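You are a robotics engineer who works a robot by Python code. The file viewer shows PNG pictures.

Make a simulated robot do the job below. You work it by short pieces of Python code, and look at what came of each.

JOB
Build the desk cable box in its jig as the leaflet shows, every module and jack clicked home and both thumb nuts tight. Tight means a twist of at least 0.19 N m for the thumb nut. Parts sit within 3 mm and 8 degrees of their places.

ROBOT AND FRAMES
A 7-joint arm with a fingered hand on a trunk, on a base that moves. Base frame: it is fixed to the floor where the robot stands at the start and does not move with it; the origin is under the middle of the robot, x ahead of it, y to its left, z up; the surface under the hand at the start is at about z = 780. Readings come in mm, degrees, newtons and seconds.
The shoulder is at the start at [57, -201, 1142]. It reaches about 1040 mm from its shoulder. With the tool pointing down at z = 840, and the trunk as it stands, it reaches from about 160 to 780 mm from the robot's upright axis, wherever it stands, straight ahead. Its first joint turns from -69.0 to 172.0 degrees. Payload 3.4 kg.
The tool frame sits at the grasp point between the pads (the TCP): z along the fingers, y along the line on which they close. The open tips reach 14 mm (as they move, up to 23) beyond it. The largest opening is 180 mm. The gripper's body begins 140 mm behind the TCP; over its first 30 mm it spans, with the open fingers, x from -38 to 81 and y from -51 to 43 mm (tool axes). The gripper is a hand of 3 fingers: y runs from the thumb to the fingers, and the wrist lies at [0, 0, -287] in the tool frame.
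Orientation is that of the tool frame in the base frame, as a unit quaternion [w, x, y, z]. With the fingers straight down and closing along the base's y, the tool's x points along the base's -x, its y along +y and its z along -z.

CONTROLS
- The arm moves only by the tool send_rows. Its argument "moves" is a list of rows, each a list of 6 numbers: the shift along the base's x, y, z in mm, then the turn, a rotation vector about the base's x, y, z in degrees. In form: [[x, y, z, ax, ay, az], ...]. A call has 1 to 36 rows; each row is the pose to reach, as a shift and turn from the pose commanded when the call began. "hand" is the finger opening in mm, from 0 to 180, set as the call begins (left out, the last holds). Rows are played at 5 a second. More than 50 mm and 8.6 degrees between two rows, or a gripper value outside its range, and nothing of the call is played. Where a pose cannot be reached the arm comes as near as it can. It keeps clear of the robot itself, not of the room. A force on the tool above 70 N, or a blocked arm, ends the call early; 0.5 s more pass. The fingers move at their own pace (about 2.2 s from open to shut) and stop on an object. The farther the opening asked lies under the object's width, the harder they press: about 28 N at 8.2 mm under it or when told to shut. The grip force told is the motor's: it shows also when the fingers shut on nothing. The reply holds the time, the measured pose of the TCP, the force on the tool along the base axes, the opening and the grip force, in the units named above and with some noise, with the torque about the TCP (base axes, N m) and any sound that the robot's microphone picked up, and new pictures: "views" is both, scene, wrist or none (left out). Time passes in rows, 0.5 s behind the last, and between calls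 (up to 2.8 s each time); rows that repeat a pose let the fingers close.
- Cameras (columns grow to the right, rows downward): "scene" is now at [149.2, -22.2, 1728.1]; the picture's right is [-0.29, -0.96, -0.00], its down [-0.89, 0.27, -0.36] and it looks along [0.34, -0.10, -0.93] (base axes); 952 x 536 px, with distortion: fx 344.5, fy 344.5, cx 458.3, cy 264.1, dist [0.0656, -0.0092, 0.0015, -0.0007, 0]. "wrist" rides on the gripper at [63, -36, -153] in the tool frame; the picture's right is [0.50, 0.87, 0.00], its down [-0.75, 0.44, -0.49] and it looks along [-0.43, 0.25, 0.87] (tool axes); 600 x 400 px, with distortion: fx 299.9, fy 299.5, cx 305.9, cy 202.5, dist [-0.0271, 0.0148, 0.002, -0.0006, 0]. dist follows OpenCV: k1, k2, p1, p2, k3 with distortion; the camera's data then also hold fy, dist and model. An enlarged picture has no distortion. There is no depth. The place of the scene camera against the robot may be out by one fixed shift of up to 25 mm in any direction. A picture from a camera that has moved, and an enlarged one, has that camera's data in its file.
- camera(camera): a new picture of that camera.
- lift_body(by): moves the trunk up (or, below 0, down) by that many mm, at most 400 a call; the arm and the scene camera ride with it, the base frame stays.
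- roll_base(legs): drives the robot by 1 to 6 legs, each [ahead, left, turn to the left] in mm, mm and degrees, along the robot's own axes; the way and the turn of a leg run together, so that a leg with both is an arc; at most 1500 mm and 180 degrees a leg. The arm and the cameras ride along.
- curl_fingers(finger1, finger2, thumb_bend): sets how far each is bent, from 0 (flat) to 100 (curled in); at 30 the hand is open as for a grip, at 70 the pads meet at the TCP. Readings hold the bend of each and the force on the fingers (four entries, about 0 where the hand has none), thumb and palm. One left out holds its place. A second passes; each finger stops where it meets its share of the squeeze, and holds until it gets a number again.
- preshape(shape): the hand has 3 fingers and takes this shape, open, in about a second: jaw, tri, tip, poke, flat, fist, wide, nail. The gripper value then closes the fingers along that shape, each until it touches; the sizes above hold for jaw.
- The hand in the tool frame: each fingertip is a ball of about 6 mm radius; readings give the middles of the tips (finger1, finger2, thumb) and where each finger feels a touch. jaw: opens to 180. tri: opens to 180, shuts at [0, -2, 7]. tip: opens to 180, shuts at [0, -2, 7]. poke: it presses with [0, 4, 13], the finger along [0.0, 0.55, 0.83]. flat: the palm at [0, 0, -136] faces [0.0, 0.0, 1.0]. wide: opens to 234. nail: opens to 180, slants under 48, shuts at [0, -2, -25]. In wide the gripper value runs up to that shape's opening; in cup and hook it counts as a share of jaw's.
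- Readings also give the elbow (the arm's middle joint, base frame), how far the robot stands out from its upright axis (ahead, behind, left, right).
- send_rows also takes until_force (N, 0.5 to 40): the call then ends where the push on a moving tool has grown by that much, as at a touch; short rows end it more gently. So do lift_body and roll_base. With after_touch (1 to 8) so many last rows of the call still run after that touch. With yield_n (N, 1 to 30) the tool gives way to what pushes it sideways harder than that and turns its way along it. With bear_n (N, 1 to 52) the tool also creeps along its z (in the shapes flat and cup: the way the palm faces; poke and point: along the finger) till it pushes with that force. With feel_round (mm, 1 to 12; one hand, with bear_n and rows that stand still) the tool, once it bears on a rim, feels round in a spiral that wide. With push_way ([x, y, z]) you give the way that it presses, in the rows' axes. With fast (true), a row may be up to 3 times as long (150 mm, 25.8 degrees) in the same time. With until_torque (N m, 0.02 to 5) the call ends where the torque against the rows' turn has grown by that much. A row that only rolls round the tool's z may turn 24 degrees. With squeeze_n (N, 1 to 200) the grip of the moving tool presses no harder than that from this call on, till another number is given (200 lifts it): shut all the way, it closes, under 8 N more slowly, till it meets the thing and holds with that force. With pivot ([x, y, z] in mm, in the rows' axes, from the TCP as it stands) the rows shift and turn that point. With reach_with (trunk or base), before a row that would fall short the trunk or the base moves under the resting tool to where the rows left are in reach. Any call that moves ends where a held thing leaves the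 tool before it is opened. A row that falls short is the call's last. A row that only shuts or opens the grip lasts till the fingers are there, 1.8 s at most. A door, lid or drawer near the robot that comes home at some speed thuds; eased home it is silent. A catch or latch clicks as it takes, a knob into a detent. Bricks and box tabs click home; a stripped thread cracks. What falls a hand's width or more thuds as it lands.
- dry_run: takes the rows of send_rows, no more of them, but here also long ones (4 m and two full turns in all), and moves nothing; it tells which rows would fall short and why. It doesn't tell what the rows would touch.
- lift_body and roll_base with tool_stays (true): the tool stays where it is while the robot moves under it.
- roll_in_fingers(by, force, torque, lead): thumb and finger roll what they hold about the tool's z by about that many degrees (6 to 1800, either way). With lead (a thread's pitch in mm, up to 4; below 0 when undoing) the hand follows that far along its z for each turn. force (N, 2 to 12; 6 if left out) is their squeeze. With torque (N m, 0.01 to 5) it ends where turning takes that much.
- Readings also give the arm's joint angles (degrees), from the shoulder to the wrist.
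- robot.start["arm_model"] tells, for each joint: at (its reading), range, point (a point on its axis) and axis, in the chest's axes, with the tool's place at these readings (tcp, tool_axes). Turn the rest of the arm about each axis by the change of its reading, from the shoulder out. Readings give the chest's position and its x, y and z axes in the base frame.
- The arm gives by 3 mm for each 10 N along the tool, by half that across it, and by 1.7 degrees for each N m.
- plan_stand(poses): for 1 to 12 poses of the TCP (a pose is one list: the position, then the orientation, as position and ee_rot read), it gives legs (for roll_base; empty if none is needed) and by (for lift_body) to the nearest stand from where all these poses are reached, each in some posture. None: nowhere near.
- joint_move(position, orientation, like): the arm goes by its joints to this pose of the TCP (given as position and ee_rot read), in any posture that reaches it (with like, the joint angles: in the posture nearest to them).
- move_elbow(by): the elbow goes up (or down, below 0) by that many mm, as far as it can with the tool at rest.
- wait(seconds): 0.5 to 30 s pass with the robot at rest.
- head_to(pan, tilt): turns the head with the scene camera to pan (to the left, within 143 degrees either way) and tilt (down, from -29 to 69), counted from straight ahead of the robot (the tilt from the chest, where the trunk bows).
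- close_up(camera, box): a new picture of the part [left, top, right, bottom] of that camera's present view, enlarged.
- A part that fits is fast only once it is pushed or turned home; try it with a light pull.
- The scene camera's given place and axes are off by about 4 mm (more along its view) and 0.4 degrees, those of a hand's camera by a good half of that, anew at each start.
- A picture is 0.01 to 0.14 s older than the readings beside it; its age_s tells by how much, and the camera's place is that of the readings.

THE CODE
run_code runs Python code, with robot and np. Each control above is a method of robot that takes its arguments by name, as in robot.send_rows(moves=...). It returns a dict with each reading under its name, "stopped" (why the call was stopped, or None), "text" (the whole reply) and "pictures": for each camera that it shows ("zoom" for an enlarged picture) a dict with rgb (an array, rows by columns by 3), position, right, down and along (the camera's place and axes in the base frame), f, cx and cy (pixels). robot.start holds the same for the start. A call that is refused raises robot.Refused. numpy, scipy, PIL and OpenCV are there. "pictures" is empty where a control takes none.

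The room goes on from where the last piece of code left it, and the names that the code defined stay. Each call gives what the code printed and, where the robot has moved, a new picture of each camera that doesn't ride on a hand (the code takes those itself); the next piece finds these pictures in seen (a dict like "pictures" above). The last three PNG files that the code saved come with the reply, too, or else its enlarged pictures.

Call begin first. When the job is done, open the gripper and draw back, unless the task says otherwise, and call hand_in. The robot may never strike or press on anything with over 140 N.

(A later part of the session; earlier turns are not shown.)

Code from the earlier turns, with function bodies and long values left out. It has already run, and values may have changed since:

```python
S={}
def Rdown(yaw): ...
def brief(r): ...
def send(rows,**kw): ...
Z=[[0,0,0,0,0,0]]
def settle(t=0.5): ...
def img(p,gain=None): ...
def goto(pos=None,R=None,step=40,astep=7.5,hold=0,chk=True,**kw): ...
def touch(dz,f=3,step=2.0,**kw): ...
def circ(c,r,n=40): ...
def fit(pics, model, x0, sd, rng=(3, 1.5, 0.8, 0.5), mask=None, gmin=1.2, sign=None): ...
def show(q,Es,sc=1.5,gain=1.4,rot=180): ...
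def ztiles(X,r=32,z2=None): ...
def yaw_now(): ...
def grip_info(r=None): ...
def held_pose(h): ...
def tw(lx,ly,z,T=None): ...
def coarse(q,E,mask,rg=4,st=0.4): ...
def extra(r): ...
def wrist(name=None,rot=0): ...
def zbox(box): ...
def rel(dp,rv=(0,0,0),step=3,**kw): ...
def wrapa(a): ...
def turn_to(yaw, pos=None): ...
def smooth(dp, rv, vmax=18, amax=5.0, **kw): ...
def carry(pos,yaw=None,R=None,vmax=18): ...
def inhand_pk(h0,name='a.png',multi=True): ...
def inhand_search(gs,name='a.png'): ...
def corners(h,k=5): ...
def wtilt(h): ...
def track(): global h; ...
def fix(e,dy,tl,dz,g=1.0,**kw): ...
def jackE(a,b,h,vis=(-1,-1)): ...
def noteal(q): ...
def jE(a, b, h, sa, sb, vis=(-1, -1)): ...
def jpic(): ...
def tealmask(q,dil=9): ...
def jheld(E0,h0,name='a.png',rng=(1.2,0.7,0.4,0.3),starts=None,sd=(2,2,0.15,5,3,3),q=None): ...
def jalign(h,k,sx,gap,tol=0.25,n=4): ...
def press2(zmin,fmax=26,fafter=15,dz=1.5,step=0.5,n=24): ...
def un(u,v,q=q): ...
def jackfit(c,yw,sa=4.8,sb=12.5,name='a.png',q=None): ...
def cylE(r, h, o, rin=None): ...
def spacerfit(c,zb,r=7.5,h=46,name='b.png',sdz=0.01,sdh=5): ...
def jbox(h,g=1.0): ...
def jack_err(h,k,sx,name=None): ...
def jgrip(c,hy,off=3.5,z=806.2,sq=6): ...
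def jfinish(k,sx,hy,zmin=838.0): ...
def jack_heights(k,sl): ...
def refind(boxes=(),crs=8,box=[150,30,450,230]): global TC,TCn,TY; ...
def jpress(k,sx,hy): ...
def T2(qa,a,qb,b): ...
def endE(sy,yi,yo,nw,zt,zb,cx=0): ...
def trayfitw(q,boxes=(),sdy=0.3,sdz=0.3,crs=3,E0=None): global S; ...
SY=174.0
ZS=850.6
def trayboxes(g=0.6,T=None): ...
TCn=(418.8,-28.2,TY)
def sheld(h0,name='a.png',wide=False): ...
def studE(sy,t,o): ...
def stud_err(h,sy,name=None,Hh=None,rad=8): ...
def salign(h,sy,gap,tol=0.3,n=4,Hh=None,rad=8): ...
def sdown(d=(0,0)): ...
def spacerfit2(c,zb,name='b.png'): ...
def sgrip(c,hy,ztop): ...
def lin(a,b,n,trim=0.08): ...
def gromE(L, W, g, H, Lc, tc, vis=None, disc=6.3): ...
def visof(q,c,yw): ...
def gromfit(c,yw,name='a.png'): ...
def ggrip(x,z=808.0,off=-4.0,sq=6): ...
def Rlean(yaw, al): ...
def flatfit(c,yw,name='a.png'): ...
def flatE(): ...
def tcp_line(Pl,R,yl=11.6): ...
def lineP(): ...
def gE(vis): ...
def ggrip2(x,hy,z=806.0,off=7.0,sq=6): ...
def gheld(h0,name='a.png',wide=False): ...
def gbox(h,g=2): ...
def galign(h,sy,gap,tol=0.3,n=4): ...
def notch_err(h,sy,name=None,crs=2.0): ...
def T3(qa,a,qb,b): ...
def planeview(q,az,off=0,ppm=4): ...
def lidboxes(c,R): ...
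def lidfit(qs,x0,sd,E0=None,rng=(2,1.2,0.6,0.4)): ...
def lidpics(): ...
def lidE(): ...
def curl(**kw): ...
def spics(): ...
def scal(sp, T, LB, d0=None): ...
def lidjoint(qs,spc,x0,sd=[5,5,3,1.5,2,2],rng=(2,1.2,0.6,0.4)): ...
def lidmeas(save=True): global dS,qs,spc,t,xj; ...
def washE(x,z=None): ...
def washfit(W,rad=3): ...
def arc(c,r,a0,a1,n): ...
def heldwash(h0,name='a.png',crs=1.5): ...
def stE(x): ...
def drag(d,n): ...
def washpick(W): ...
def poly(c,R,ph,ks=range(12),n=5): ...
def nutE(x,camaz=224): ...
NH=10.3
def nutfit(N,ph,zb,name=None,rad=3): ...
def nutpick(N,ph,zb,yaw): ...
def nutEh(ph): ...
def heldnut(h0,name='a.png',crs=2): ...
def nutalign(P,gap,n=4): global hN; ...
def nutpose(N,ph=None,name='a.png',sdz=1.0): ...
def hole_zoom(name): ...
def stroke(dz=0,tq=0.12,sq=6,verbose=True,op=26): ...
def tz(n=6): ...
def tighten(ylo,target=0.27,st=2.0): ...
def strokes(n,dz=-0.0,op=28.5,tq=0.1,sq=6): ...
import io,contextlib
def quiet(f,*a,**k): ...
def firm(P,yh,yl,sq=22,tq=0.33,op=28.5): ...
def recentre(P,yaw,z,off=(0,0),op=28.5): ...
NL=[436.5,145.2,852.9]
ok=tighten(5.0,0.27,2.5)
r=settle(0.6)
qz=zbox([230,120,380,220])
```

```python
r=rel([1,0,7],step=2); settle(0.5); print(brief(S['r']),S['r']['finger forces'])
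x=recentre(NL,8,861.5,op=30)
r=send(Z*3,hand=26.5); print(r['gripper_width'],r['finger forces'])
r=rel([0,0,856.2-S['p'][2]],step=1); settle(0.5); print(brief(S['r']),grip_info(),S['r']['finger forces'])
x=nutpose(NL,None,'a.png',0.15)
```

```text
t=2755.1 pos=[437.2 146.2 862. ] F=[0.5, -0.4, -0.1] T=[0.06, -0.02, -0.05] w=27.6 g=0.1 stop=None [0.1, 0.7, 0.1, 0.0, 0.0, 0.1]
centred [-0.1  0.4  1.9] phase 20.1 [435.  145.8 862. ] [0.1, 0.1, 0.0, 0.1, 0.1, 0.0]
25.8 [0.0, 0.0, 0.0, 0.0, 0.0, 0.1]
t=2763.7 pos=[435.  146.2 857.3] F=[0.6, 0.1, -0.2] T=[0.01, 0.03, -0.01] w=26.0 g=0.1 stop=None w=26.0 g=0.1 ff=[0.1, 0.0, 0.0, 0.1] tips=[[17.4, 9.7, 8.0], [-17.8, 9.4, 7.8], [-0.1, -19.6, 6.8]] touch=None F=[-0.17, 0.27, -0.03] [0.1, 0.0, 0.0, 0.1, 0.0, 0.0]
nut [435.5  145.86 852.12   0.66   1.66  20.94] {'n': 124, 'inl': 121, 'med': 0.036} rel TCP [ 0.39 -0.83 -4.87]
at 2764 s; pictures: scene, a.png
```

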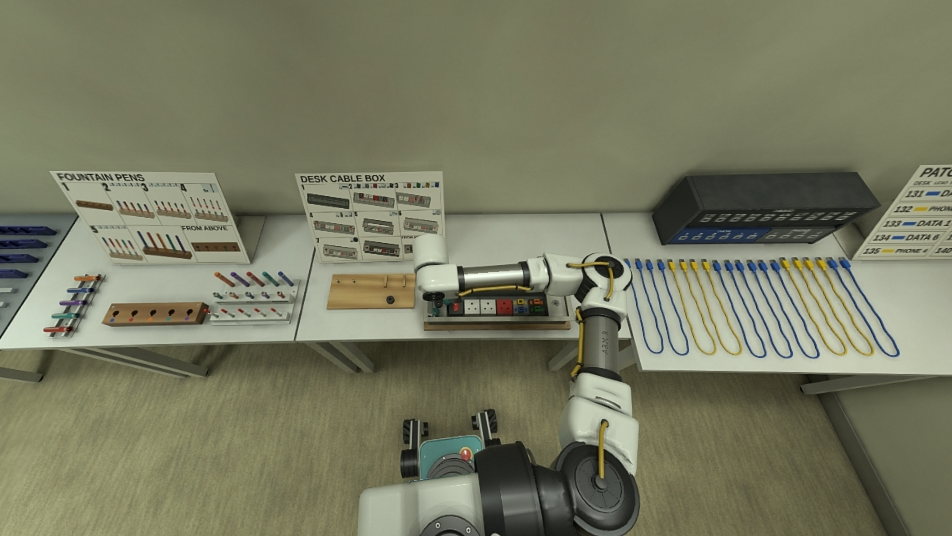

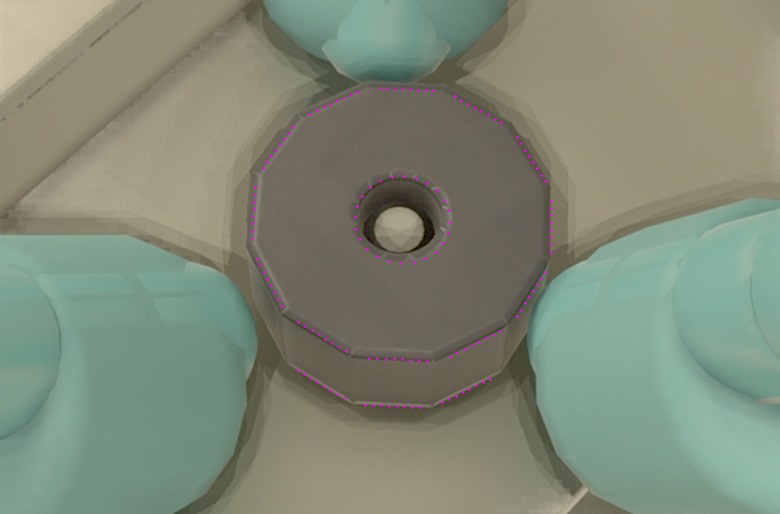

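```python
def tighten(ylo,target=0.27,st=2.5):
    m=0
    while yaw_now()-st>ylo-0.6:
        r=send([[0,0,0,0,0,-st/2],[0,0,0,0,0,-st]],until_force=8); extra(r); m,s=tz(3); r=S['r']
        print(round(yaw_now(),1),'Tz %.3f'%m,r['position'],r['finger forces'],r.get('touch'),r['mean force'],r['gripper_width'])
        if r['gripper_width']<15: print('SLIP'); send(Z*2,hand=28); return -1
        if m>target: break
    return m
r=rel([0.3,-0.5,-1.3],step=0.7)
r=send([[0,0,0,0,0,a] for a in np.linspace(3,25-yaw_now(),6)],until_force=4); settle(0.5); print(yaw_now(),grip_info(),S['r']['finger forces'],S['p'])
r=send(Z*3,hand=0,squeeze_n=15); print(grip_info(r),r['finger forces'],tz(3),S['p'])
m=tighten(5.0,0.27,2.5)
qz=zbox([230,120,380,220]); img(qz,2.2).rotate(180).save('b.png'); print(quiet(nutpose,NL,None,None,0.15))
```

```text
23.65312908506342 w=25.6 g=0.1 ff=[0.2, 5.4, 0.0, 0.0] tips=[[16.7, 9.9, 6.2], [-15.9, 9.1, 7.2], [-0.1, -19.6, 6.8]] touch=[None, [-26.6, 18.2, -0.5], None] F=[0.53, -4.63, 1.86] [0.2, 5.4, 0.0, 0.0, 0.0, 0.0] [437.3 142.9 856.4]
w=21.1 g=14.6 ff=[13.5, 13.6, 0.1, 0.0] tips=[[14.5, 7.4, 6.9], [-12.8, 7.3, 7.7], [0.3, -13.6, 5.9]] touch=[[10.7, 6.7, 6.6], [-10.7, 4.6, 7.2], [-0.8, -11.0, 6.5]] F=[-0.02, -2.51, 1.16] [13.5, 13.6, 0.1, 0.0, 14.0, 0.0] (0.03333333333333333, 0.03299831645537222) [436.5 144.1 854.7]
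21.1 Tz 0.113 [436.5, 144.1, 854.8] [14.8, 14.6, 0.0, 0.1, 13.4, 0.0] [[11.3, 6.8, 6.6], [-11.3, 4.3, 6.9], [-0.7, -11.2, 5.5]] [0.01, -3.08, -0.01] 21.0
19.0 Tz 0.170 [436.5, 144.0, 854.6] [15.8, 14.9, 0.0, 0.1, 12.6, 0.1] [[11.1, 6.8, 7.4], [-10.7, 6.0, 6.6], [0.2, -10.9, 6.1]] [0.27, -3.52, 0.83] 20.5
16.1 Tz 0.043 [437.1, 146.3, 855.7] [15.3, 12.4, 0.0, 0.0, 17.6, 0.0] [[9.3, 8.1, 6.7], [-8.1, 3.7, 6.5], [1.2, -12.6, 7.3]] [0.98, 2.39, -0.1] 20.0
13.7 Tz -0.047 [436.7, 146.6, 855.4] [14.7, 11.4, 0.1, 0.0, 17.6, 0.1] [[11.0, 7.1, 7.0], [-8.3, 3.5, 5.7], [0.1, -12.6, 7.7]] [2.02, 5.31, 0.31] 21.0
11.1 Tz 0.003 [436.8, 146.7, 855.6] [13.4, 11.5, 0.0, 0.1, 18.7, 0.0] [[10.7, 5.8, 6.7], [-8.7, 3.6, 6.4], [0.3, -12.6, 7.3]] [3.27, 4.44, -0.19] 20.6
8.8 Tz 0.043 [437.1, 146.8, 855.7] [13.5, 10.5, 0.0, 0.0, 18.8, 0.1] [[11.5, 6.3, 7.3], [-7.7, 4.6, 5.5], [0.2, -12.7, 7.1]] [4.09, 4.53, -0.03] 20.6
5.7 Tz -0.040 [439.4, 146.6, 857.1] [18.1, 11.0, 0.0, 0.1, 16.9, 0.0] [[13.6, 6.1, 6.7], [-8.1, 0.6, 5.8], [0.0, -11.8, 5.6]] [5.22, 1.42, 0.16] 20.5
[436.23 146.16 852.12   0.63   1.22  19.71]
at 2787 s; pictures: scene, b.png
```

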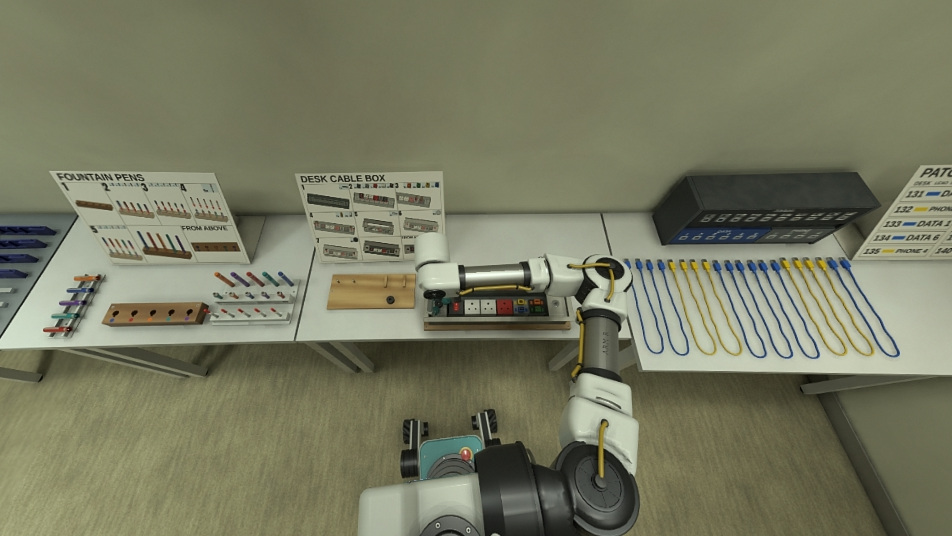

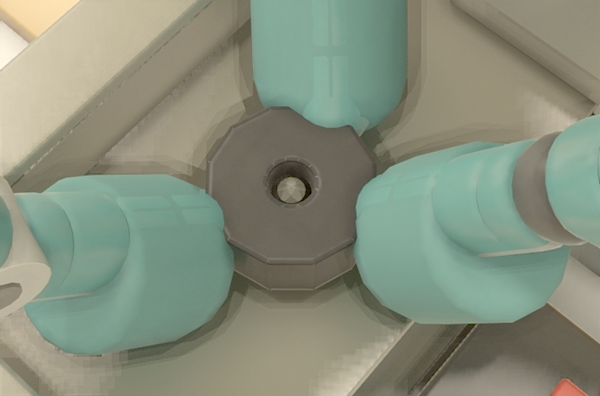

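```python
def phase(P): return quiet(nutpose,P,None,None,0.15)
def quick(P,yh,yl,ymid,sq=20,tq=0.28,per=7.,z=856.0,op=26,off=(0,0)):
    # centre in the free middle of the window, swing back, grip, one unbroken turn, let go
    for i in range(3):
        settle(0.5); x=phase(P); e=np.r_[x[:2]+off-S['bp'][:2],z-S['p'][2]]
        if np.linalg.norm(e[:2])<0.9 and abs(e[2])<0.8: break
        rel(e*0.7,step=1)
    d=yh-yaw_now(); r=send([[0,0,0,0,0,d/2],[0,0,0,0,0,d]]); fb=max(r['finger forces']); y0=yaw_now()
    d=yl-y0; n=int(np.ceil(abs(d)/per))
    r=send(Z*2+[[0,0,0,0,0,d*(i+1)/n] for i in range(n)],hand=0,squeeze_n=sq,until_torque=tq); y1=yaw_now()
    r2=send(Z*2,hand=op); d=ymid-yaw_now(); send([[0,0,0,0,0,d]]); settle(0.5); x2=phase(P)
    print('phase %.1f->%.1f (%.1f) yaw %.1f->%.1f Tz %.2f back %.1f'%(x[5],x2[5],-((x[5]-x2[5]+3)%30-3),y0,y1,r['torque'][2],fb),r['position'],r['finger forces'],'w',r['gripper_width'],'open',max(r2['finger forces']),'STOP' if r['stopped'] else '', (r['stopped'] or '')[:50]); extra(r) if not r['stopped'] else None
    return r,x,x2
r=send(Z*2,hand=26); r=send([[0,0,0,0,0,11-yaw_now()]])
for i in range(3):
    r,x,x2=quick(NL,20,5,11)
    if r['gripper_width']<15: break
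q1=hole_zoom('a.png')
```

```text
phase 21.3->20.2 (-1.2) yaw 19.9->5.4 Tz 0.17 back 2.1 [436.8, 144.6, 854.9] [18.8, 18.1, 0.0, 0.0, 18.6, 0.1] w 20.7 open 0.6  
phase 20.0->19.7 (-0.4) yaw 19.8->5.4 Tz 0.18 back 4.4 [436.3, 145.1, 855.8] [19.0, 18.4, 0.1, 0.0, 19.3, 0.0] w 22.6 open 1.4  
phase 20.7->19.5 (-1.2) yaw 19.7->5.7 Tz 0.12 back 4.1 [435.4, 144.1, 855.3] [19.7, 18.0, 0.1, 0.1, 17.9, 0.1] w 23.3 open 1.1
at 2807 s; pictures: scene, a.png
```

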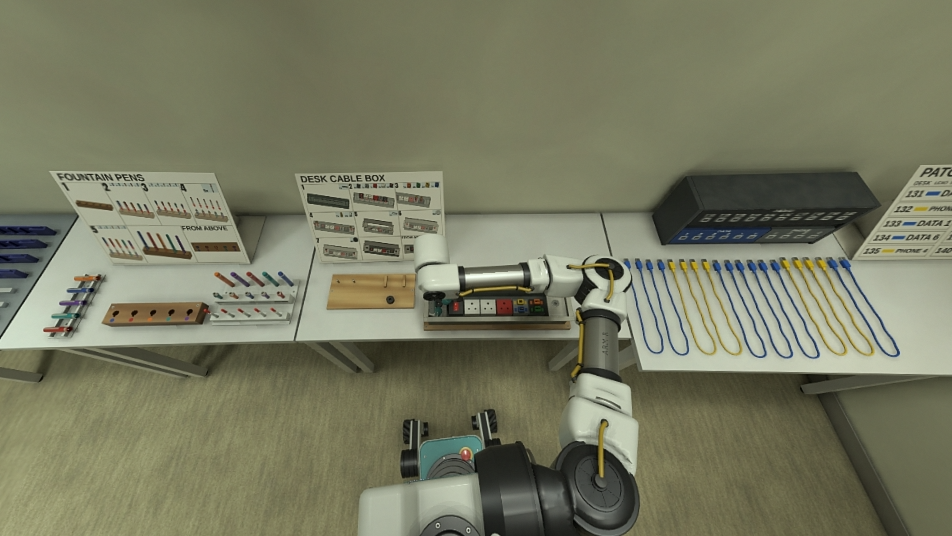

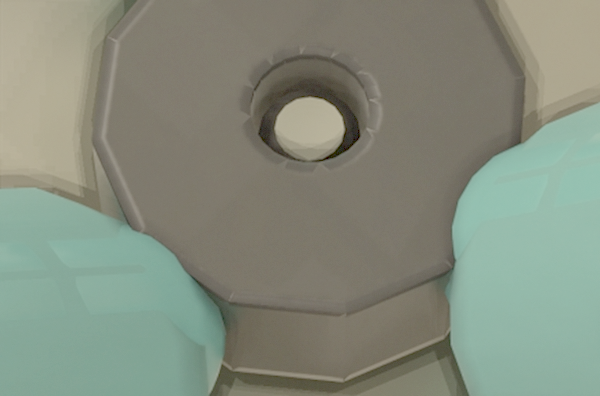

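```python
r=settle(0.5); print(grip_info(r),r['finger forces'],S['p'])
r=send(Z*3,hand=0,squeeze_n=2); print(grip_info(r),r['finger forces'])
for a in (8,6,3,3):
    r=send([[0,0,0,0,0,a/2],[0,0,0,0,0,a]],until_force=5); r=settle(0.5); print(round(yaw_now(),1),r['position'],r['finger forces'],r.get('touch'),r['mean force'],r['torque'][2],r['gripper_width'])
    if np.linalg.norm(r['mean force'])>4: break
w2=wrist('w.png',180); print(phase(NL))
```

```text
w=25.9 g=0.0 ff=[0.5, 0.3, 0.0, 0.1] tips=[[16.0, 3.2, 7.7], [-9.8, 10.6, 5.8], [0.4, -15.5, 4.3]] touch=[[12.0, 3.7, 7.2], [-7.0, 8.5, 5.4], [-0.3, -11.9, 4.9]] F=[-0.14, -0.51, 0.03] [0.5, 0.3, 0.0, 0.1, 0.8, 0.1] [435.3 144.6 855.5]
w=24.1 g=1.9 ff=[1.5, 1.1, 0.0, 0.0] tips=[[13.4, 7.7, 6.8], [-13.0, 9.4, 5.6], [-0.6, -17.4, 7.3]] touch=[[9.2, 4.9, 6.7], [-10.2, 6.9, 6.7], [-0.6, -12.3, 6.8]] F=[-0.45, 0.74, 0.11] [1.5, 1.1, 0.0, 0.0, 0.7, 0.0]
19.1 [436.0, 145.3, 854.8] [1.4, 0.8, 0.1, 0.0, 0.4, 0.0] [[10.4, 5.6, 7.1], [-8.8, 5.6, 7.0], [-1.0, -13.0, 7.7]] [-1.2, 0.82, 0.02] -0.03 21.4
24.8 [435.3, 145.6, 855.8] [1.9, 1.1, 0.1, 0.0, 0.6, 0.0] [[10.3, 7.8, 7.2], [-10.5, 5.9, 6.5], [-1.4, -11.8, 6.7]] [-0.3, 1.29, 0.17] -0.02 20.6
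27.7 [435.8, 145.9, 855.7] [2.2, 1.0, 0.0, 0.0, 0.3, 0.0] [[10.9, 7.3, 7.1], [-15.6, 9.2, 2.8], [-1.6, -12.8, 7.3]] [-1.9, 0.7, 0.13] 0.0 20.3
30.7 [435.1, 146.3, 856.4] [1.9, 2.2, 0.0, 0.0, 0.6, 0.1] [[10.2, 8.4, 7.7], [-17.8, 11.6, 1.4], [0.1, -12.6, 7.5]] [-1.0, -0.43, 0.18] -0.03 20.2
[435.1  145.59 852.87  -0.35  -0.76  18.62]
at 2814 s; pictures: scene, w.png
```

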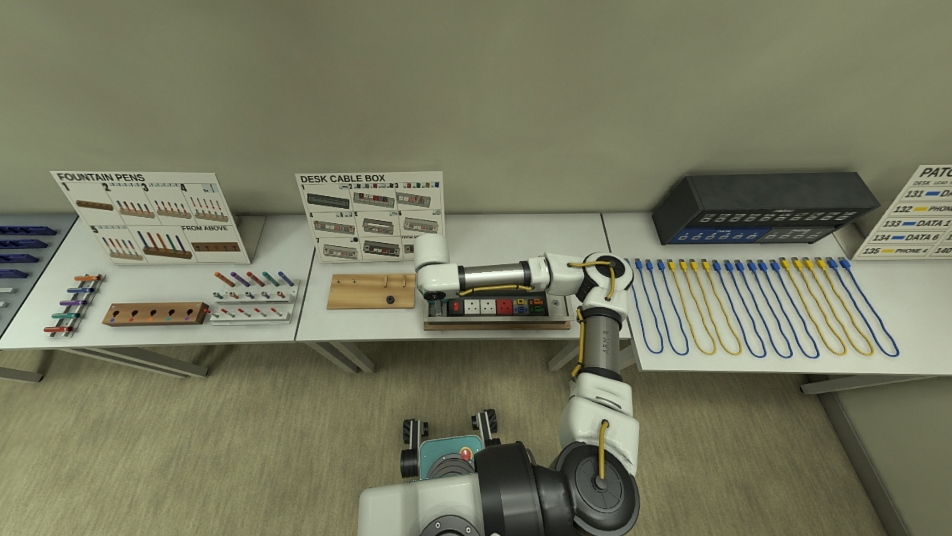

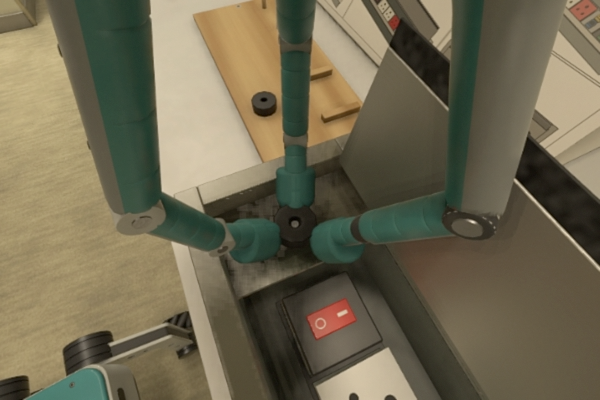

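```python
r=send(Z*2,hand=0,squeeze_n=22); print(grip_info(r),r['finger forces'],r['torque'],S['p'])
d=8-yaw_now(); n=6
r=send([[0,0,0,0,0,d*(i+1)/n] for i in range(n)],until_torque=0.3); print(brief(r),yaw_now()); print(grip_info(r),r['finger forces'])
for i in range(3):
    r=settle(0.5); print(r['torque'],r['finger forces'])
r=send(Z*2,hand=0,squeeze_n=2); settle(0.5); print(grip_info(),phase(NL))
q1=hole_zoom('a.png')
```

```text
w=20.1 g=21.7 ff=[17.6, 19.2, 0.0, 0.1] tips=[[10.9, 5.8, 5.6], [-10.2, 5.8, 6.0], [-0.8, -12.7, 5.4]] touch=[[10.0, 6.7, 12.3], [-8.8, 7.0, 11.2], [0.3, -13.0, 4.7]] F=[-1.28, -0.66, 0.74] [17.6, 19.2, 0.0, 0.1, 17.9, 0.0] [0.14, 0.07, -0.02] [435.2 146.2 856.8]
t=2818.0 pos=[435.3 145.8 855.6] F=[-0.1, -0.3, -2.6] T=[0.03, -0.01, 0.16] w=18.6 g=21.9 stop=None 8.946812918722408
w=18.6 g=21.9 ff=[23.8, 25.1, 0.1, 0.0] tips=[[12.5, 0.7, 5.4], [-7.4, 8.8, 6.0], [-0.3, -11.8, 5.2]] touch=[[11.8, 2.0, 10.3], [-8.5, 8.3, 8.2], [0.1, -12.2, 4.3]] F=[-0.1, -0.3, -2.6] [23.8, 25.1, 0.1, 0.0, 19.3, 0.0]
[-0.01, 0.04, 0.22] [24.4, 27.4, 0.0, 0.1, 19.5, 0.0]
[-0.01, -0.02, 0.2] [27.7, 32.9, 0.0, 0.0, 19.5, 0.0]
[-0.04, -0.06, 0.21] [31.7, 32.5, 0.1, 0.0, 19.7, 0.0]
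w=15.8 g=2.3 ff=[2.2, 1.6, 0.0, 0.0] tips=[[12.2, 4.3, 7.0], [-11.8, 5.3, 7.3], [-0.2, -13.9, 6.7]] touch=[[10.5, 3.9, 7.1], [-10.4, 4.2, 7.6], [0.2, -12.0, 6.9]] F=[-1.76, -2.0, -0.14] [437.23 145.03 851.68   1.4    2.5    6.21]
at 2821 s; pictures: scene, a.png
```

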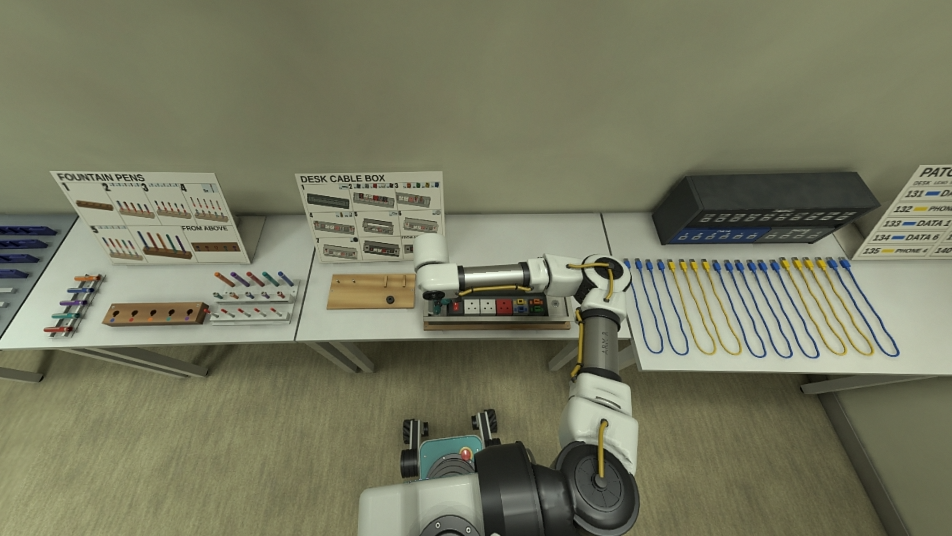

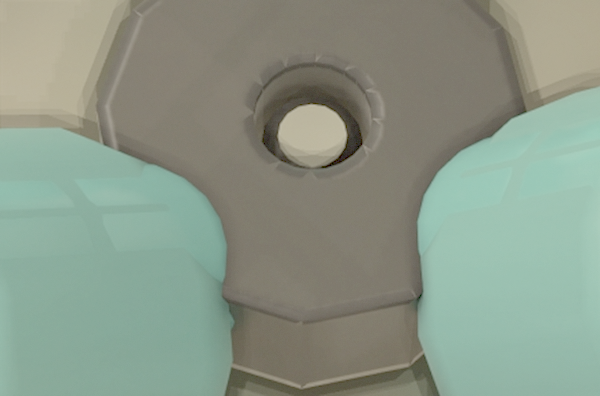

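```python
def longstroke(P,yh,yl,sq=22,tq=0.3,n=6,z=856.2):
    r=send(Z*3,hand=27,squeeze_n=2); ym=(yh+yl)/2-6
    r=send([[0,0,0,0,0,ym-yaw_now()]])
    for i in range(3):
        settle(0.5); x=phase(P); e=np.r_[x[:2]-S['bp'][:2],z-S['p'][2]]
        if np.linalg.norm(e[:2])<0.9 and abs(e[2])<0.8: break
        rel(e*0.7,step=1)
    r=send(Z*3,hand=0,squeeze_n=2); d=yh-yaw_now(); k=int(np.ceil(abs(d)/4))
    r=send([[0,0,0,0,0,d*(i+1)/k] for i in range(k)],until_force=6); extra(r); settle(0.5); xa=phase(P); y0=yaw_now()
    print('start phase %.1f %.1f yaw %.1f'%(x[5],xa[5],y0),S['p'],S['r']['finger forces'],S['r']['mean force'])
    r=send(Z*2,hand=0,squeeze_n=sq); d=yl-yaw_now()
    r=send([[0,0,0,0,0,d*(i+1)/n] for i in range(n)],until_torque=tq); T=[r['torque'][2]]; print(' end yaw %.1f'%yaw_now(),r['position'],r['stopped']); print('  ',grip_info(r),r['finger forces'])
    for i in range(3): T.append(settle(0.5)['torque'][2])
    print('  Tz',T,np.round(np.mean(T),3),S['r']['finger forces'],S['r'].get('touch'))
    r=send(Z*3,hand=27,squeeze_n=2); settle(0.5); x2=phase(P); print('  phase after %.1f'%x2[5]); return np.mean(T),x,x2
res=longstroke(NL,28,5)
q1=hole_zoom('a.png')
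```

```text
start phase 5.5 5.8 yaw 28.0 [437.  145.4 857.3] [1.3, 1.3, 0.0, 0.1, 2.5, 0.1] [1.17, -0.67, 0.28]
 end yaw 5.2 [438.0, 144.9, 857.5] None
   w=15.9 g=21.9 ff=[24.4, 16.9, 0.0, 0.0] tips=[[15.5, 2.4, 6.8], [-6.8, 7.2, 4.5], [0.2, -9.8, 4.6]] touch=[[15.0, 3.0, 7.5], [-6.8, 5.9, 8.1], [0.0, -9.4, 5.9]] F=[5.8, -2.5, 0.0] [24.4, 16.9, 0.0, 0.0, 25.0, 0.0]
  Tz [0.17, 0.21, 0.23, 0.23] 0.21 [25.6, 19.6, 0.0, 0.0, 24.8, 0.0] [[14.1, 4.8, 7.5], [-6.6, 7.3, 8.5], [-0.7, -10.1, 5.8]]
  phase after 25.7
at 2835 s; pictures: scene, a.png
```

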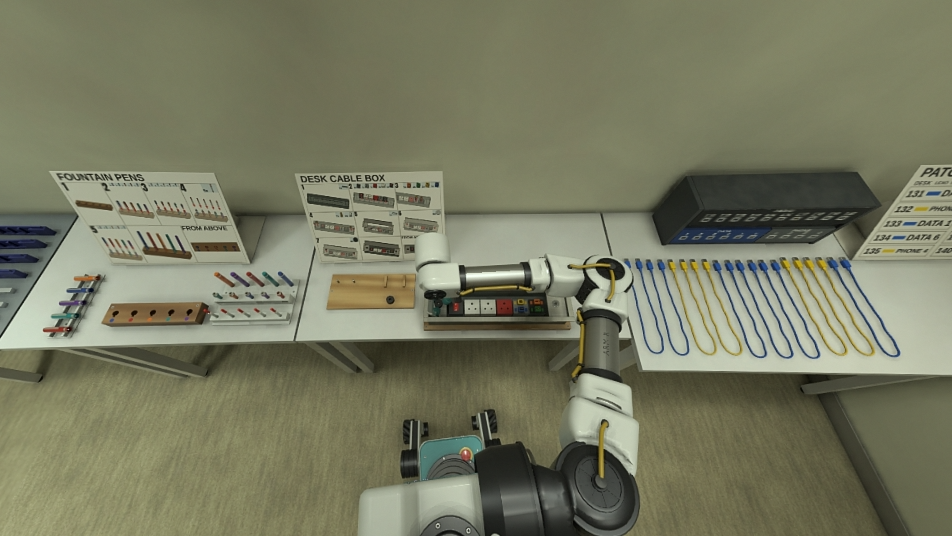

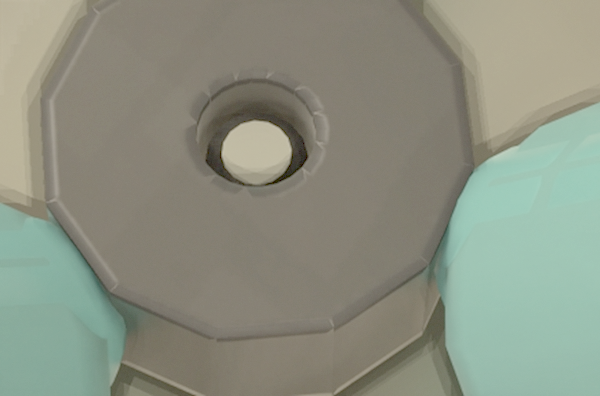

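```python
res=longstroke(NL,31,6,z=855.8)
if res[0]<0.25: res=longstroke(NL,31,6,z=855.8)
q1=hole_zoom('a.png')
```

```text
start phase 26.4 25.6 yaw 30.7 [436.1 145.  855.9] [3.1, 7.7, 0.0, 0.0, 0.4, 0.1] [-0.16, -0.4, 1.58]
 end yaw 6.5 [438.4, 145.7, 853.4] None
   w=22.9 g=21.8 ff=[28.7, 16.8, 0.0, 0.0] tips=[[16.4, 6.4, 6.9], [-9.6, 6.5, 5.0], [0.3, -15.0, 5.3]] touch=[[13.8, 4.6, 7.9], [-7.2, 5.9, 4.8], [0.8, -11.5, 5.4]] F=[5.7, 1.4, -1.1] [28.7, 16.8, 0.0, 0.0, 24.7, 0.0]
  Tz [0.3, 0.35, 0.29, 0.02] 0.24 [21.6, 17.6, 0.0, 0.1, 18.2, 0.0] [[9.6, 9.2, 6.3], [-10.5, 3.1, 9.8], [0.5, -11.4, 5.1]]
  phase after 12.0
start phase 12.1 11.7 yaw 30.5 [436.  145.3 856.5] [2.1, 3.7, 0.0, 0.0, 1.4, 0.0] [0.06, 0.07, 0.73]
 end yaw 6.2 [437.0, 147.2, 856.6] None
   w=17.7 g=22.2 ff=[22.1, 17.9, 0.0, 0.0] tips=[[13.1, 3.9, 6.3], [-4.3, 10.3, 6.5], [-0.6, -12.3, 5.0]] touch=[[12.8, 2.4, 10.1], [-5.7, 7.9, 12.6], [1.1, -12.9, 7.0]] F=[4.3, 2.2, 0.0] [22.1, 17.9, 0.0, 0.0, 22.6, 0.0]
  Tz [0.21, 0.11, 0.18, 0.09] 0.148 [22.2, 17.2, 0.0, 0.0, 22.5, 0.0] [[12.6, 3.3, 10.2], [-6.1, 8.9, 12.3], [1.1, -12.7, 7.5]]
  phase after 12.9
at 2859 s; pictures: scene, a.png
```

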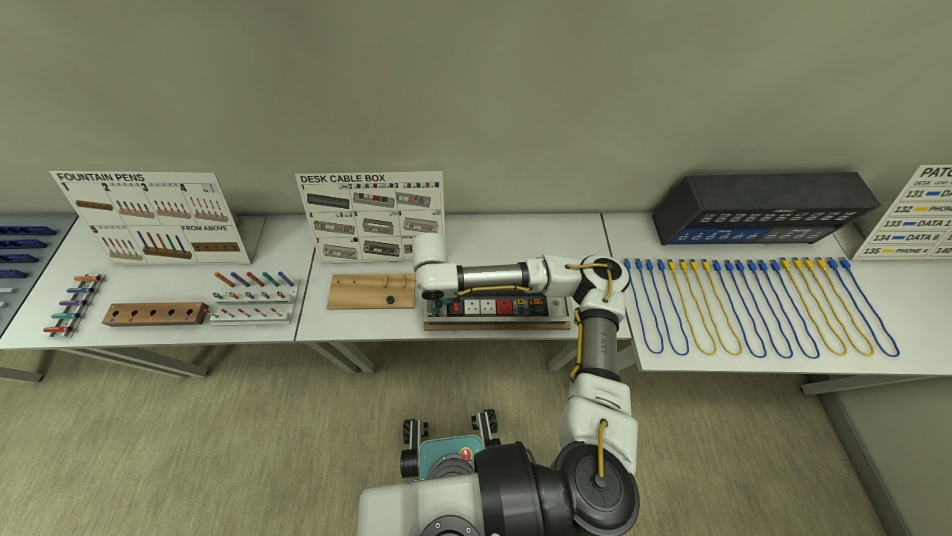

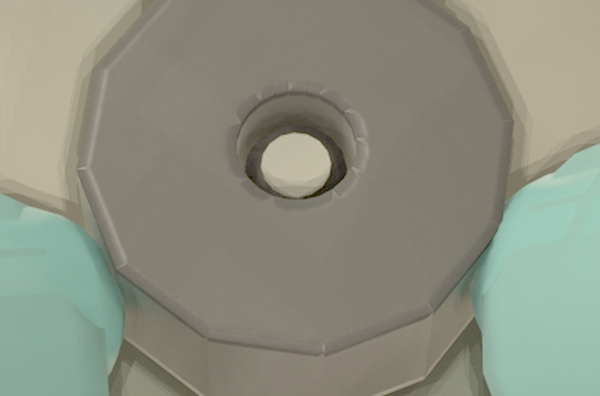

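```python
r=send([[0,0,0,0,0,5]],hand=29); r=rel([0,0,14],step=3); r=smooth([-8,0,45],[0,0,0],vmax=12); print(brief(r))
qz=zbox([230,60,380,160]); img(qz,1.8).rotate(180).save('w.png')
S['yaw']=yaw_now()
turn_to(14.2,[440,230,925]); r=goto([480,290,870],Rdown(14.2),step=15,hand=50); settle(0.8)
NA=np.array([486.2,295.2,798.5]); best=None
def nutfit_free(N,name='a.png'):
    q=tealmask(ztiles(N,22)); camaz=yaw_now()+210; best=None
    for ph in (0,7.5,15,22.5):
        ks=[k for k in range(12) if abs(wrapa(ph+30*k+15-camaz))<60]
        m=lambda x: np.concatenate([poly(x[:3],12.45,x[3]),poly((x[0],x[1],x[2]-NH),12.45,x[3],ks),circ(x[:3],3.87,24)])
        x0=np.array([*N,ph],float); x0[:2]+=coarse(q,m(x0),lambda q,X:np.ones(len(X),bool),4,0.4)
        x,inf=fit(q,m,x0,[2,2,0.5,10],(1.0,0.6,0.4),gmin=0.8)
        if best is None or inf['inl']>best[1]['inl']: best=(x,inf,m(x))
    show(q,[best[2]],1.3,2.2).save(name); print(best[:2]); return best[0]
xa=nutfit_free(NA); w2=wrist('b.png',180)
```

```text
t=2863.5 pos=[428.3 145.5 914.5] F=[-0.2, -1.1, 0.0] T=[0.01, 0.02, 0.02] w=30.1 g=0.1 stop=None
(array([485.33, 294.6 , 800.84,   1.85]), {'n': 90, 'inl': 90, 'med': 0.019})
at 2867 s; pictures: scene, w.png, a.png, b.png
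```

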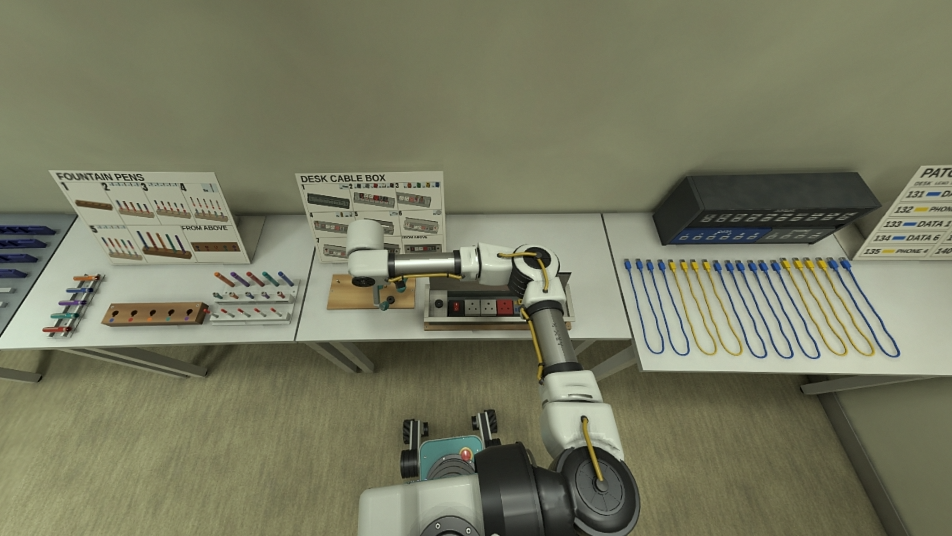

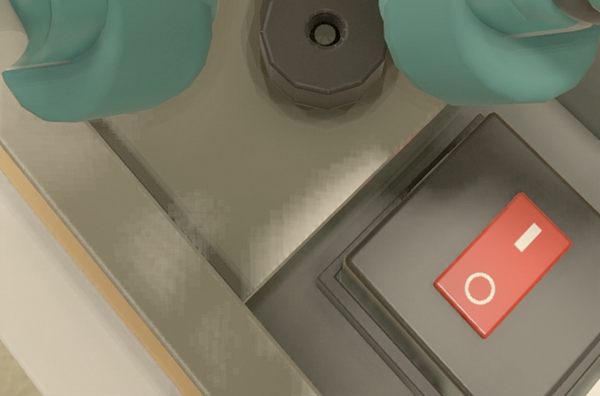

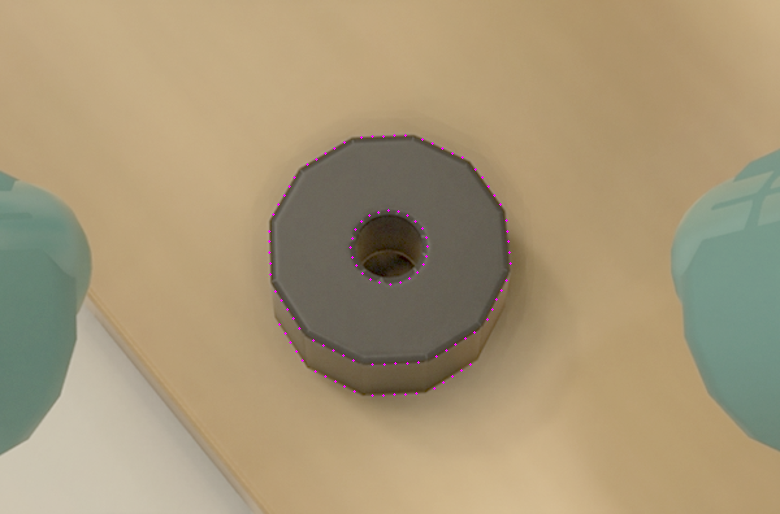

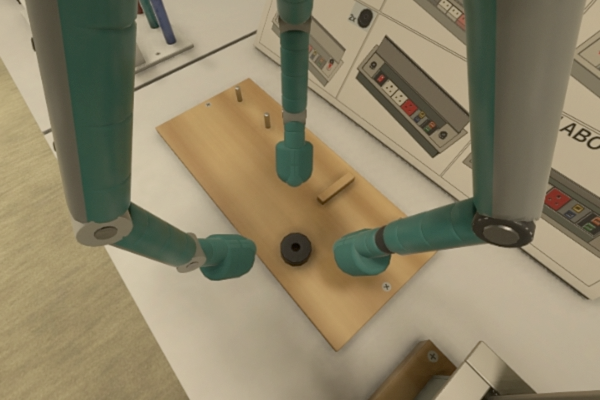

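```python
xN=nutpick(np.array([486.,295.2,799.3]),1.85,789.0,16.85)
hN=heldnut([0,1.5,-2.8,0,0,0],'b.png')
```

```text
nut [485.88 295.54 800.44   1.88] {'n': 84, 'inl': 84, 'med': 0.022} rel TCP [-0.57 -0.49] 818.4738317771735
nut [485.46 295.49 800.56   2.02] {'n': 86, 'inl': 86, 'med': 0.021} rel TCP [0.3  0.24] 818.7224646939011
t=2876.4 pos=[486.7 295.2 802.3] F=[0.1, -0.2, 0.4] T=[-0.03, 0.03, 0.0] w=37.1 g=0.1 stop=None [0.1, 0.0, 0.1, 0.0, 0.1, 0.0]
nut [486.64 295.26 799.34   1.86] {'n': 91, 'inl': 88, 'med': 0.038} rel TCP [-0.12 -0.3 ] 802.5183313149773
t=2879.8 pos=[486.7 295.2 802.3] F=[0.0, 0.3, 0.1] T=[-0.01, 0.01, 0.01] w=22.0 g=6.0 stop=None
w=22.0 g=6.0 ff=[4.6, 4.5, 0.1, 0.2] tips=[[13.1, 7.6, 8.0], [-15.1, 8.7, 7.1], [0.0, -15.0, 6.3]] touch=[[10.1, 5.8, 6.6], [-11.5, 7.1, 6.5], [-0.8, -11.2, 7.5]] F=[-0.09, -0.08, -0.04] [4.6, 4.5, 0.1, 0.2, 4.4, 0.1]
t=2882.0 pos=[485.1 296.6 810.7] F=[-0.2, -0.2, 0.0] T=[-0.02, 0.03, 0.0] w=22.3 g=6.2 stop=None
w=22.3 g=6.2 ff=[5.0, 5.1, 0.1, 0.0] tips=[[14.6, 7.6, 6.3], [-15.4, 7.3, 5.6], [0.0, -15.0, 6.3]] touch=[[10.2, 6.1, 6.4], [-11.2, 6.9, 6.3], [-0.4, -10.7, 6.3]] F=[-0.08, -0.24, -0.26] [5.0, 5.1, 0.1, 0.0, 4.8, 0.0]
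held [ 0.88  1.64 -3.1  -0.18 -1.76  0.42] {'n': 103, 'inl': 103, 'med': 0.015}
at 2882 s; pictures: scene, a.png, b.png
```

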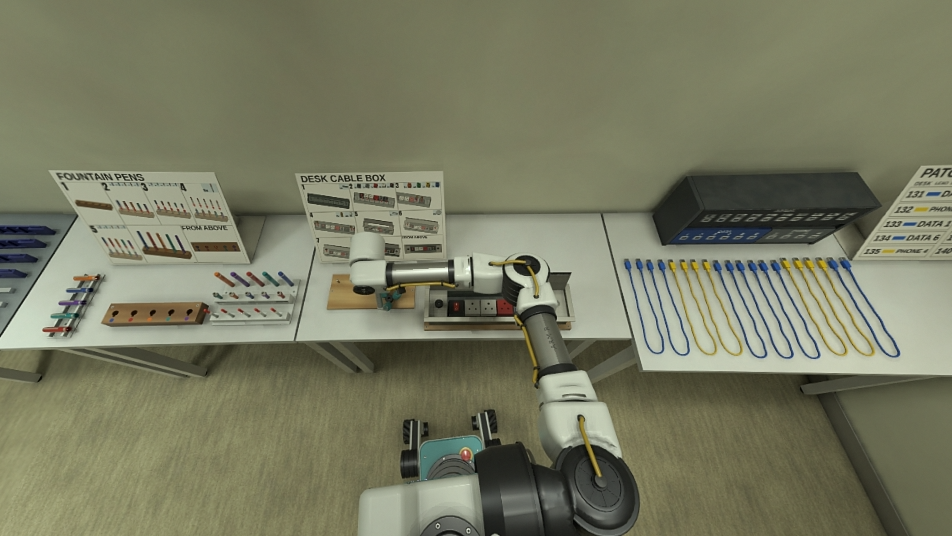

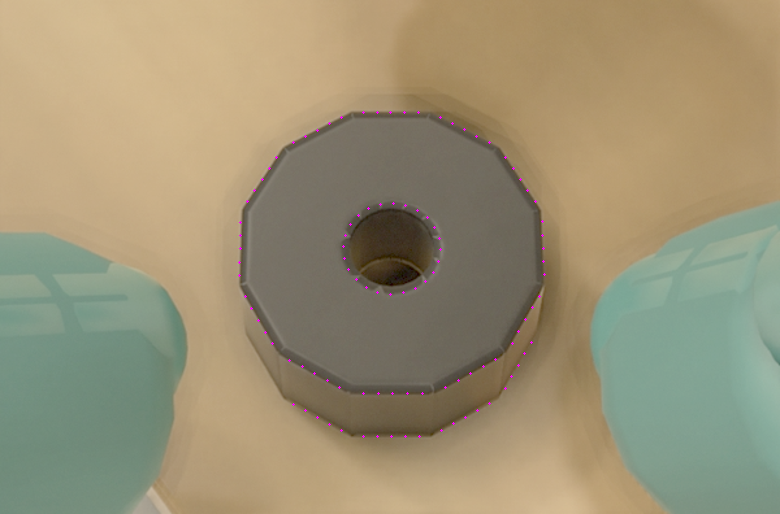

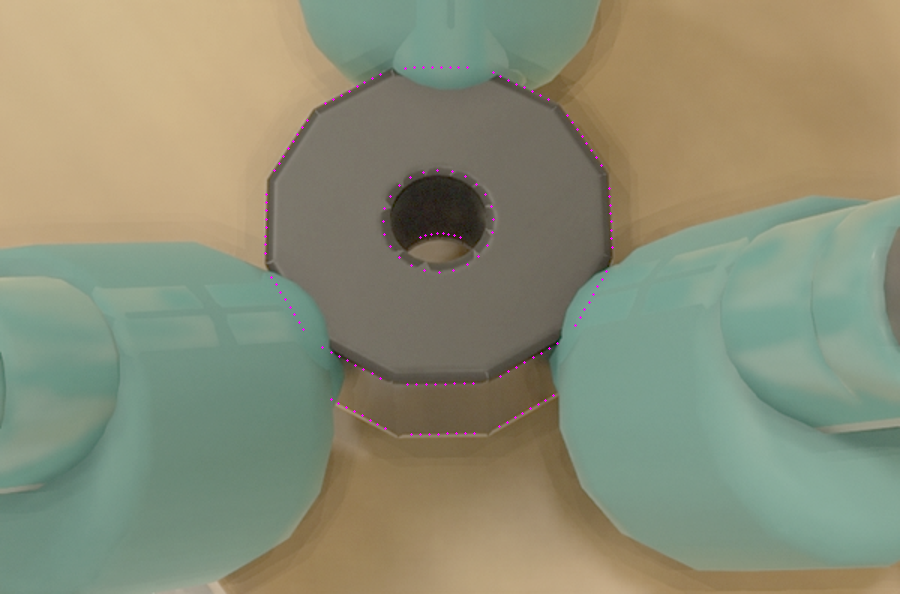

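```python
r=smooth([-10,0,92],[0,0,0],vmax=14); S['yaw']=16.85
carry(tw(-18,SY+30,903,TCn),20,vmax=14)
carry(tw(-12,-SY,903,TCn),34,vmax=18); print(brief(S['r'])); print(grip_info(), S['r']['joint angles'])
Pst=tw(0,-SY,ZS,TCn)
settle(0.6); hN=heldnut(hN,'b.png'); c,Rr=held_pose(hN)
r=smooth([Pst[0]-c[0],Pst[1]-c[1],ZS+NH+38-c[2]],[0,0,0],vmax=4,until_force=3); settle(0.8); print(brief(S['r'])); print(grip_info())
hN=heldnut(hN,'b.png'); c,Rr=held_pose(hN); print(c,Pst-c)
qz=zbox([250,100,360,173]); show(qz,[stE([*Pst,0,0])],1.5,1.6).save('a.png'); w2=wrist('w.png',180)
```

```text
t=2894.3 pos=[ 388.2 -199.3  902.3] F=[-0.1, 0.5, 0.1] T=[-0.03, -0.02, 0.04] w=22.3 g=6.2 stop=None
w=22.3 g=6.2 ff=[4.4, 4.9, 0.0, 0.0] tips=[[13.2, 8.2, 6.8], [-15.4, 8.4, 6.0], [-0.6, -15.5, 6.8]] touch=[[9.3, 6.1, 7.3], [-11.0, 6.0, 6.0], [-1.9, -11.4, 7.4]] F=[-0.1, 0.5, 0.1] [78.6, 78.1, -77.5, 131.3, 86.5, -90.5, -71.6]
held [ 0.95  1.17 -2.77  1.03 -0.98  0.93] {'n': 88, 'inl': 86, 'med': 0.035}
t=2897.5 pos=[ 401.7 -203.9  902.4] F=[-0.3, 0.1, -1.1] T=[0.0, 0.01, -0.02] w=22.3 g=5.9 stop=None
w=22.3 g=5.9 ff=[4.4, 5.0, 0.0, 0.0] tips=[[13.2, 8.2, 6.8], [-15.4, 8.4, 6.0], [-0.6, -15.5, 6.8]] touch=[[9.2, 5.9, 7.2], [-10.6, 6.5, 6.9], [-0.8, -11.7, 7.5]] F=[-0.27, 0.0, -0.01]
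held [ 1.02  1.2  -2.92  1.18 -0.98  0.5 ] {'n': 96, 'inl': 96, 'med': 0.036}
[ 402.07 -202.12  899.24] [ -0.77   0.8  -48.64]
at 2898 s; pictures: scene, b.png, a.png, w.png
```

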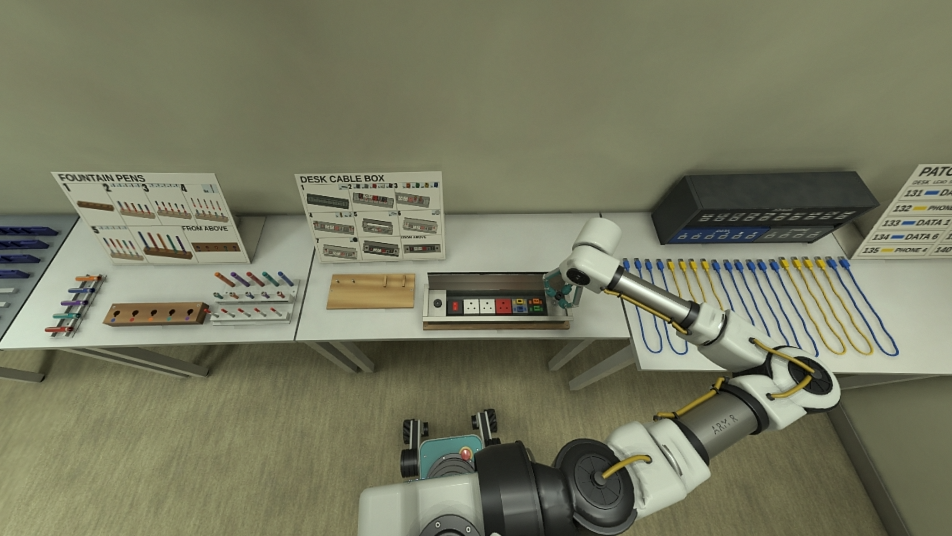

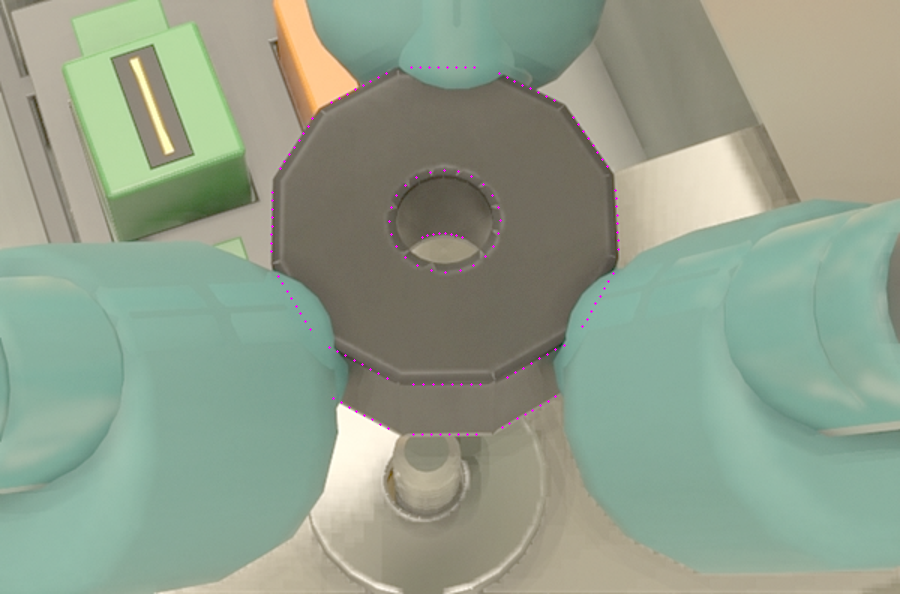

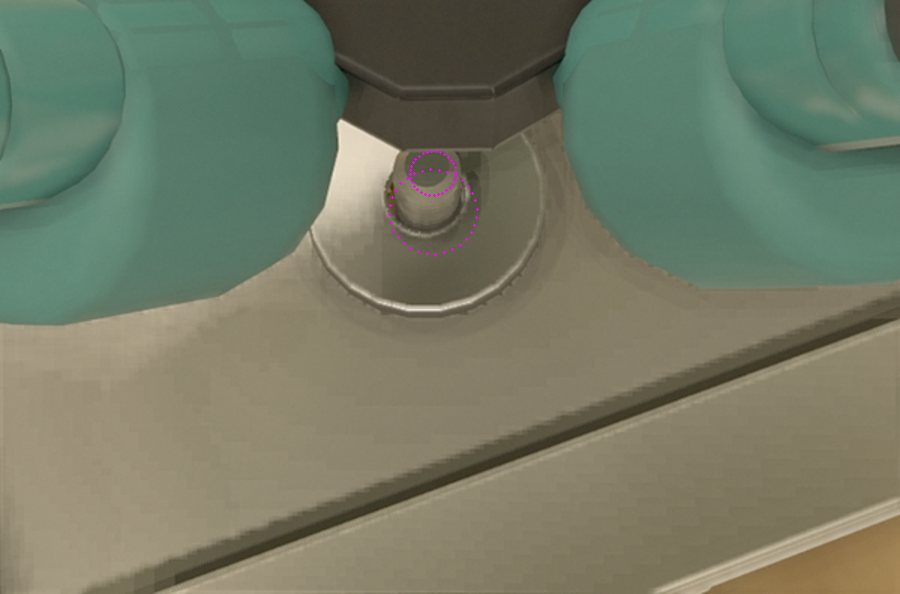

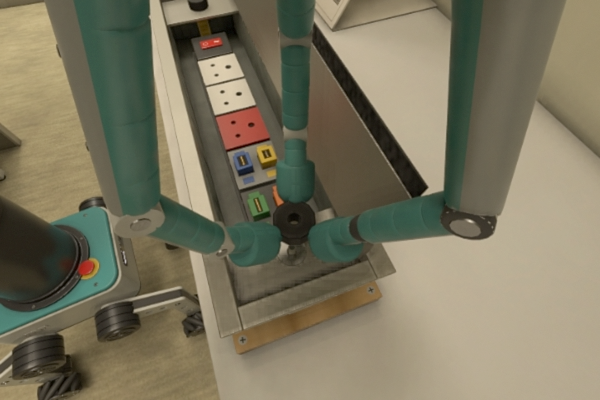

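```python
PR=Pst+np.array([-0.3,0.5,0])
nutalign(PR,3.0)
r=touch(-10,2,0.6); settle(0.7); print(brief(S['r'])); print(grip_info())
hN=heldnut(hN,'b.png'); c,Rr=held_pose(hN); print('nut top',c,'bottom vs stud top',c[2]-NH-ZS)
q1=hole_zoom('a.png')
```

```text
err [ -1.08   0.95 -35.35]
held [ 0.73  1.06 -2.31  0.15 -0.18  0.8 ] {'n': 99, 'inl': 98, 'med': 0.063}
err [ 0.95  0.85 -1.43]
held [ 1.17  1.53 -2.53 -2.76  1.94 -0.76] {'n': 96, 'inl': 96, 'med': 0.038}
err [-0.14 -0.5   1.17]
held [ 1.27  1.53 -2.64 -2.14  2.56 -0.49] {'n': 97, 'inl': 97, 'med': 0.06}
err [0.14 0.47 0.5 ]
held [ 1.17  1.36 -2.64 -2.2   2.48  1.11] {'n': 95, 'inl': 95, 'med': 0.062}
  ! stopped in row 9: the force on the tool changed by as much as was asked; the commanded pose now lies on the row's line, as far along as the tool got
t=2908.3 pos=[ 401.2 -201.5  864.2] F=[0.4, 0.0, -0.4] T=[0.0, 0.0, -0.01] w=22.1 g=5.8 stop=None
w=22.1 g=5.8 ff=[4.2, 5.0, 0.1, 0.0] tips=[[13.6, 8.0, 7.2], [-15.4, 8.4, 6.0], [0.3, -14.9, 5.7]] touch=[[10.4, 6.0, 7.2], [-11.6, 6.9, 6.3], [-1.3, -10.4, 6.1]] F=[-0.41, -0.61, -0.14]
held [ 0.64  1.68 -2.65 -3.93  1.42  1.02] {'n': 94, 'inl': 91, 'med': 0.045}
nut top [ 400.54 -200.03  861.68] bottom vs stud top 0.7815680975197665
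at 2908 s; pictures: scene, b.png, a.png
```

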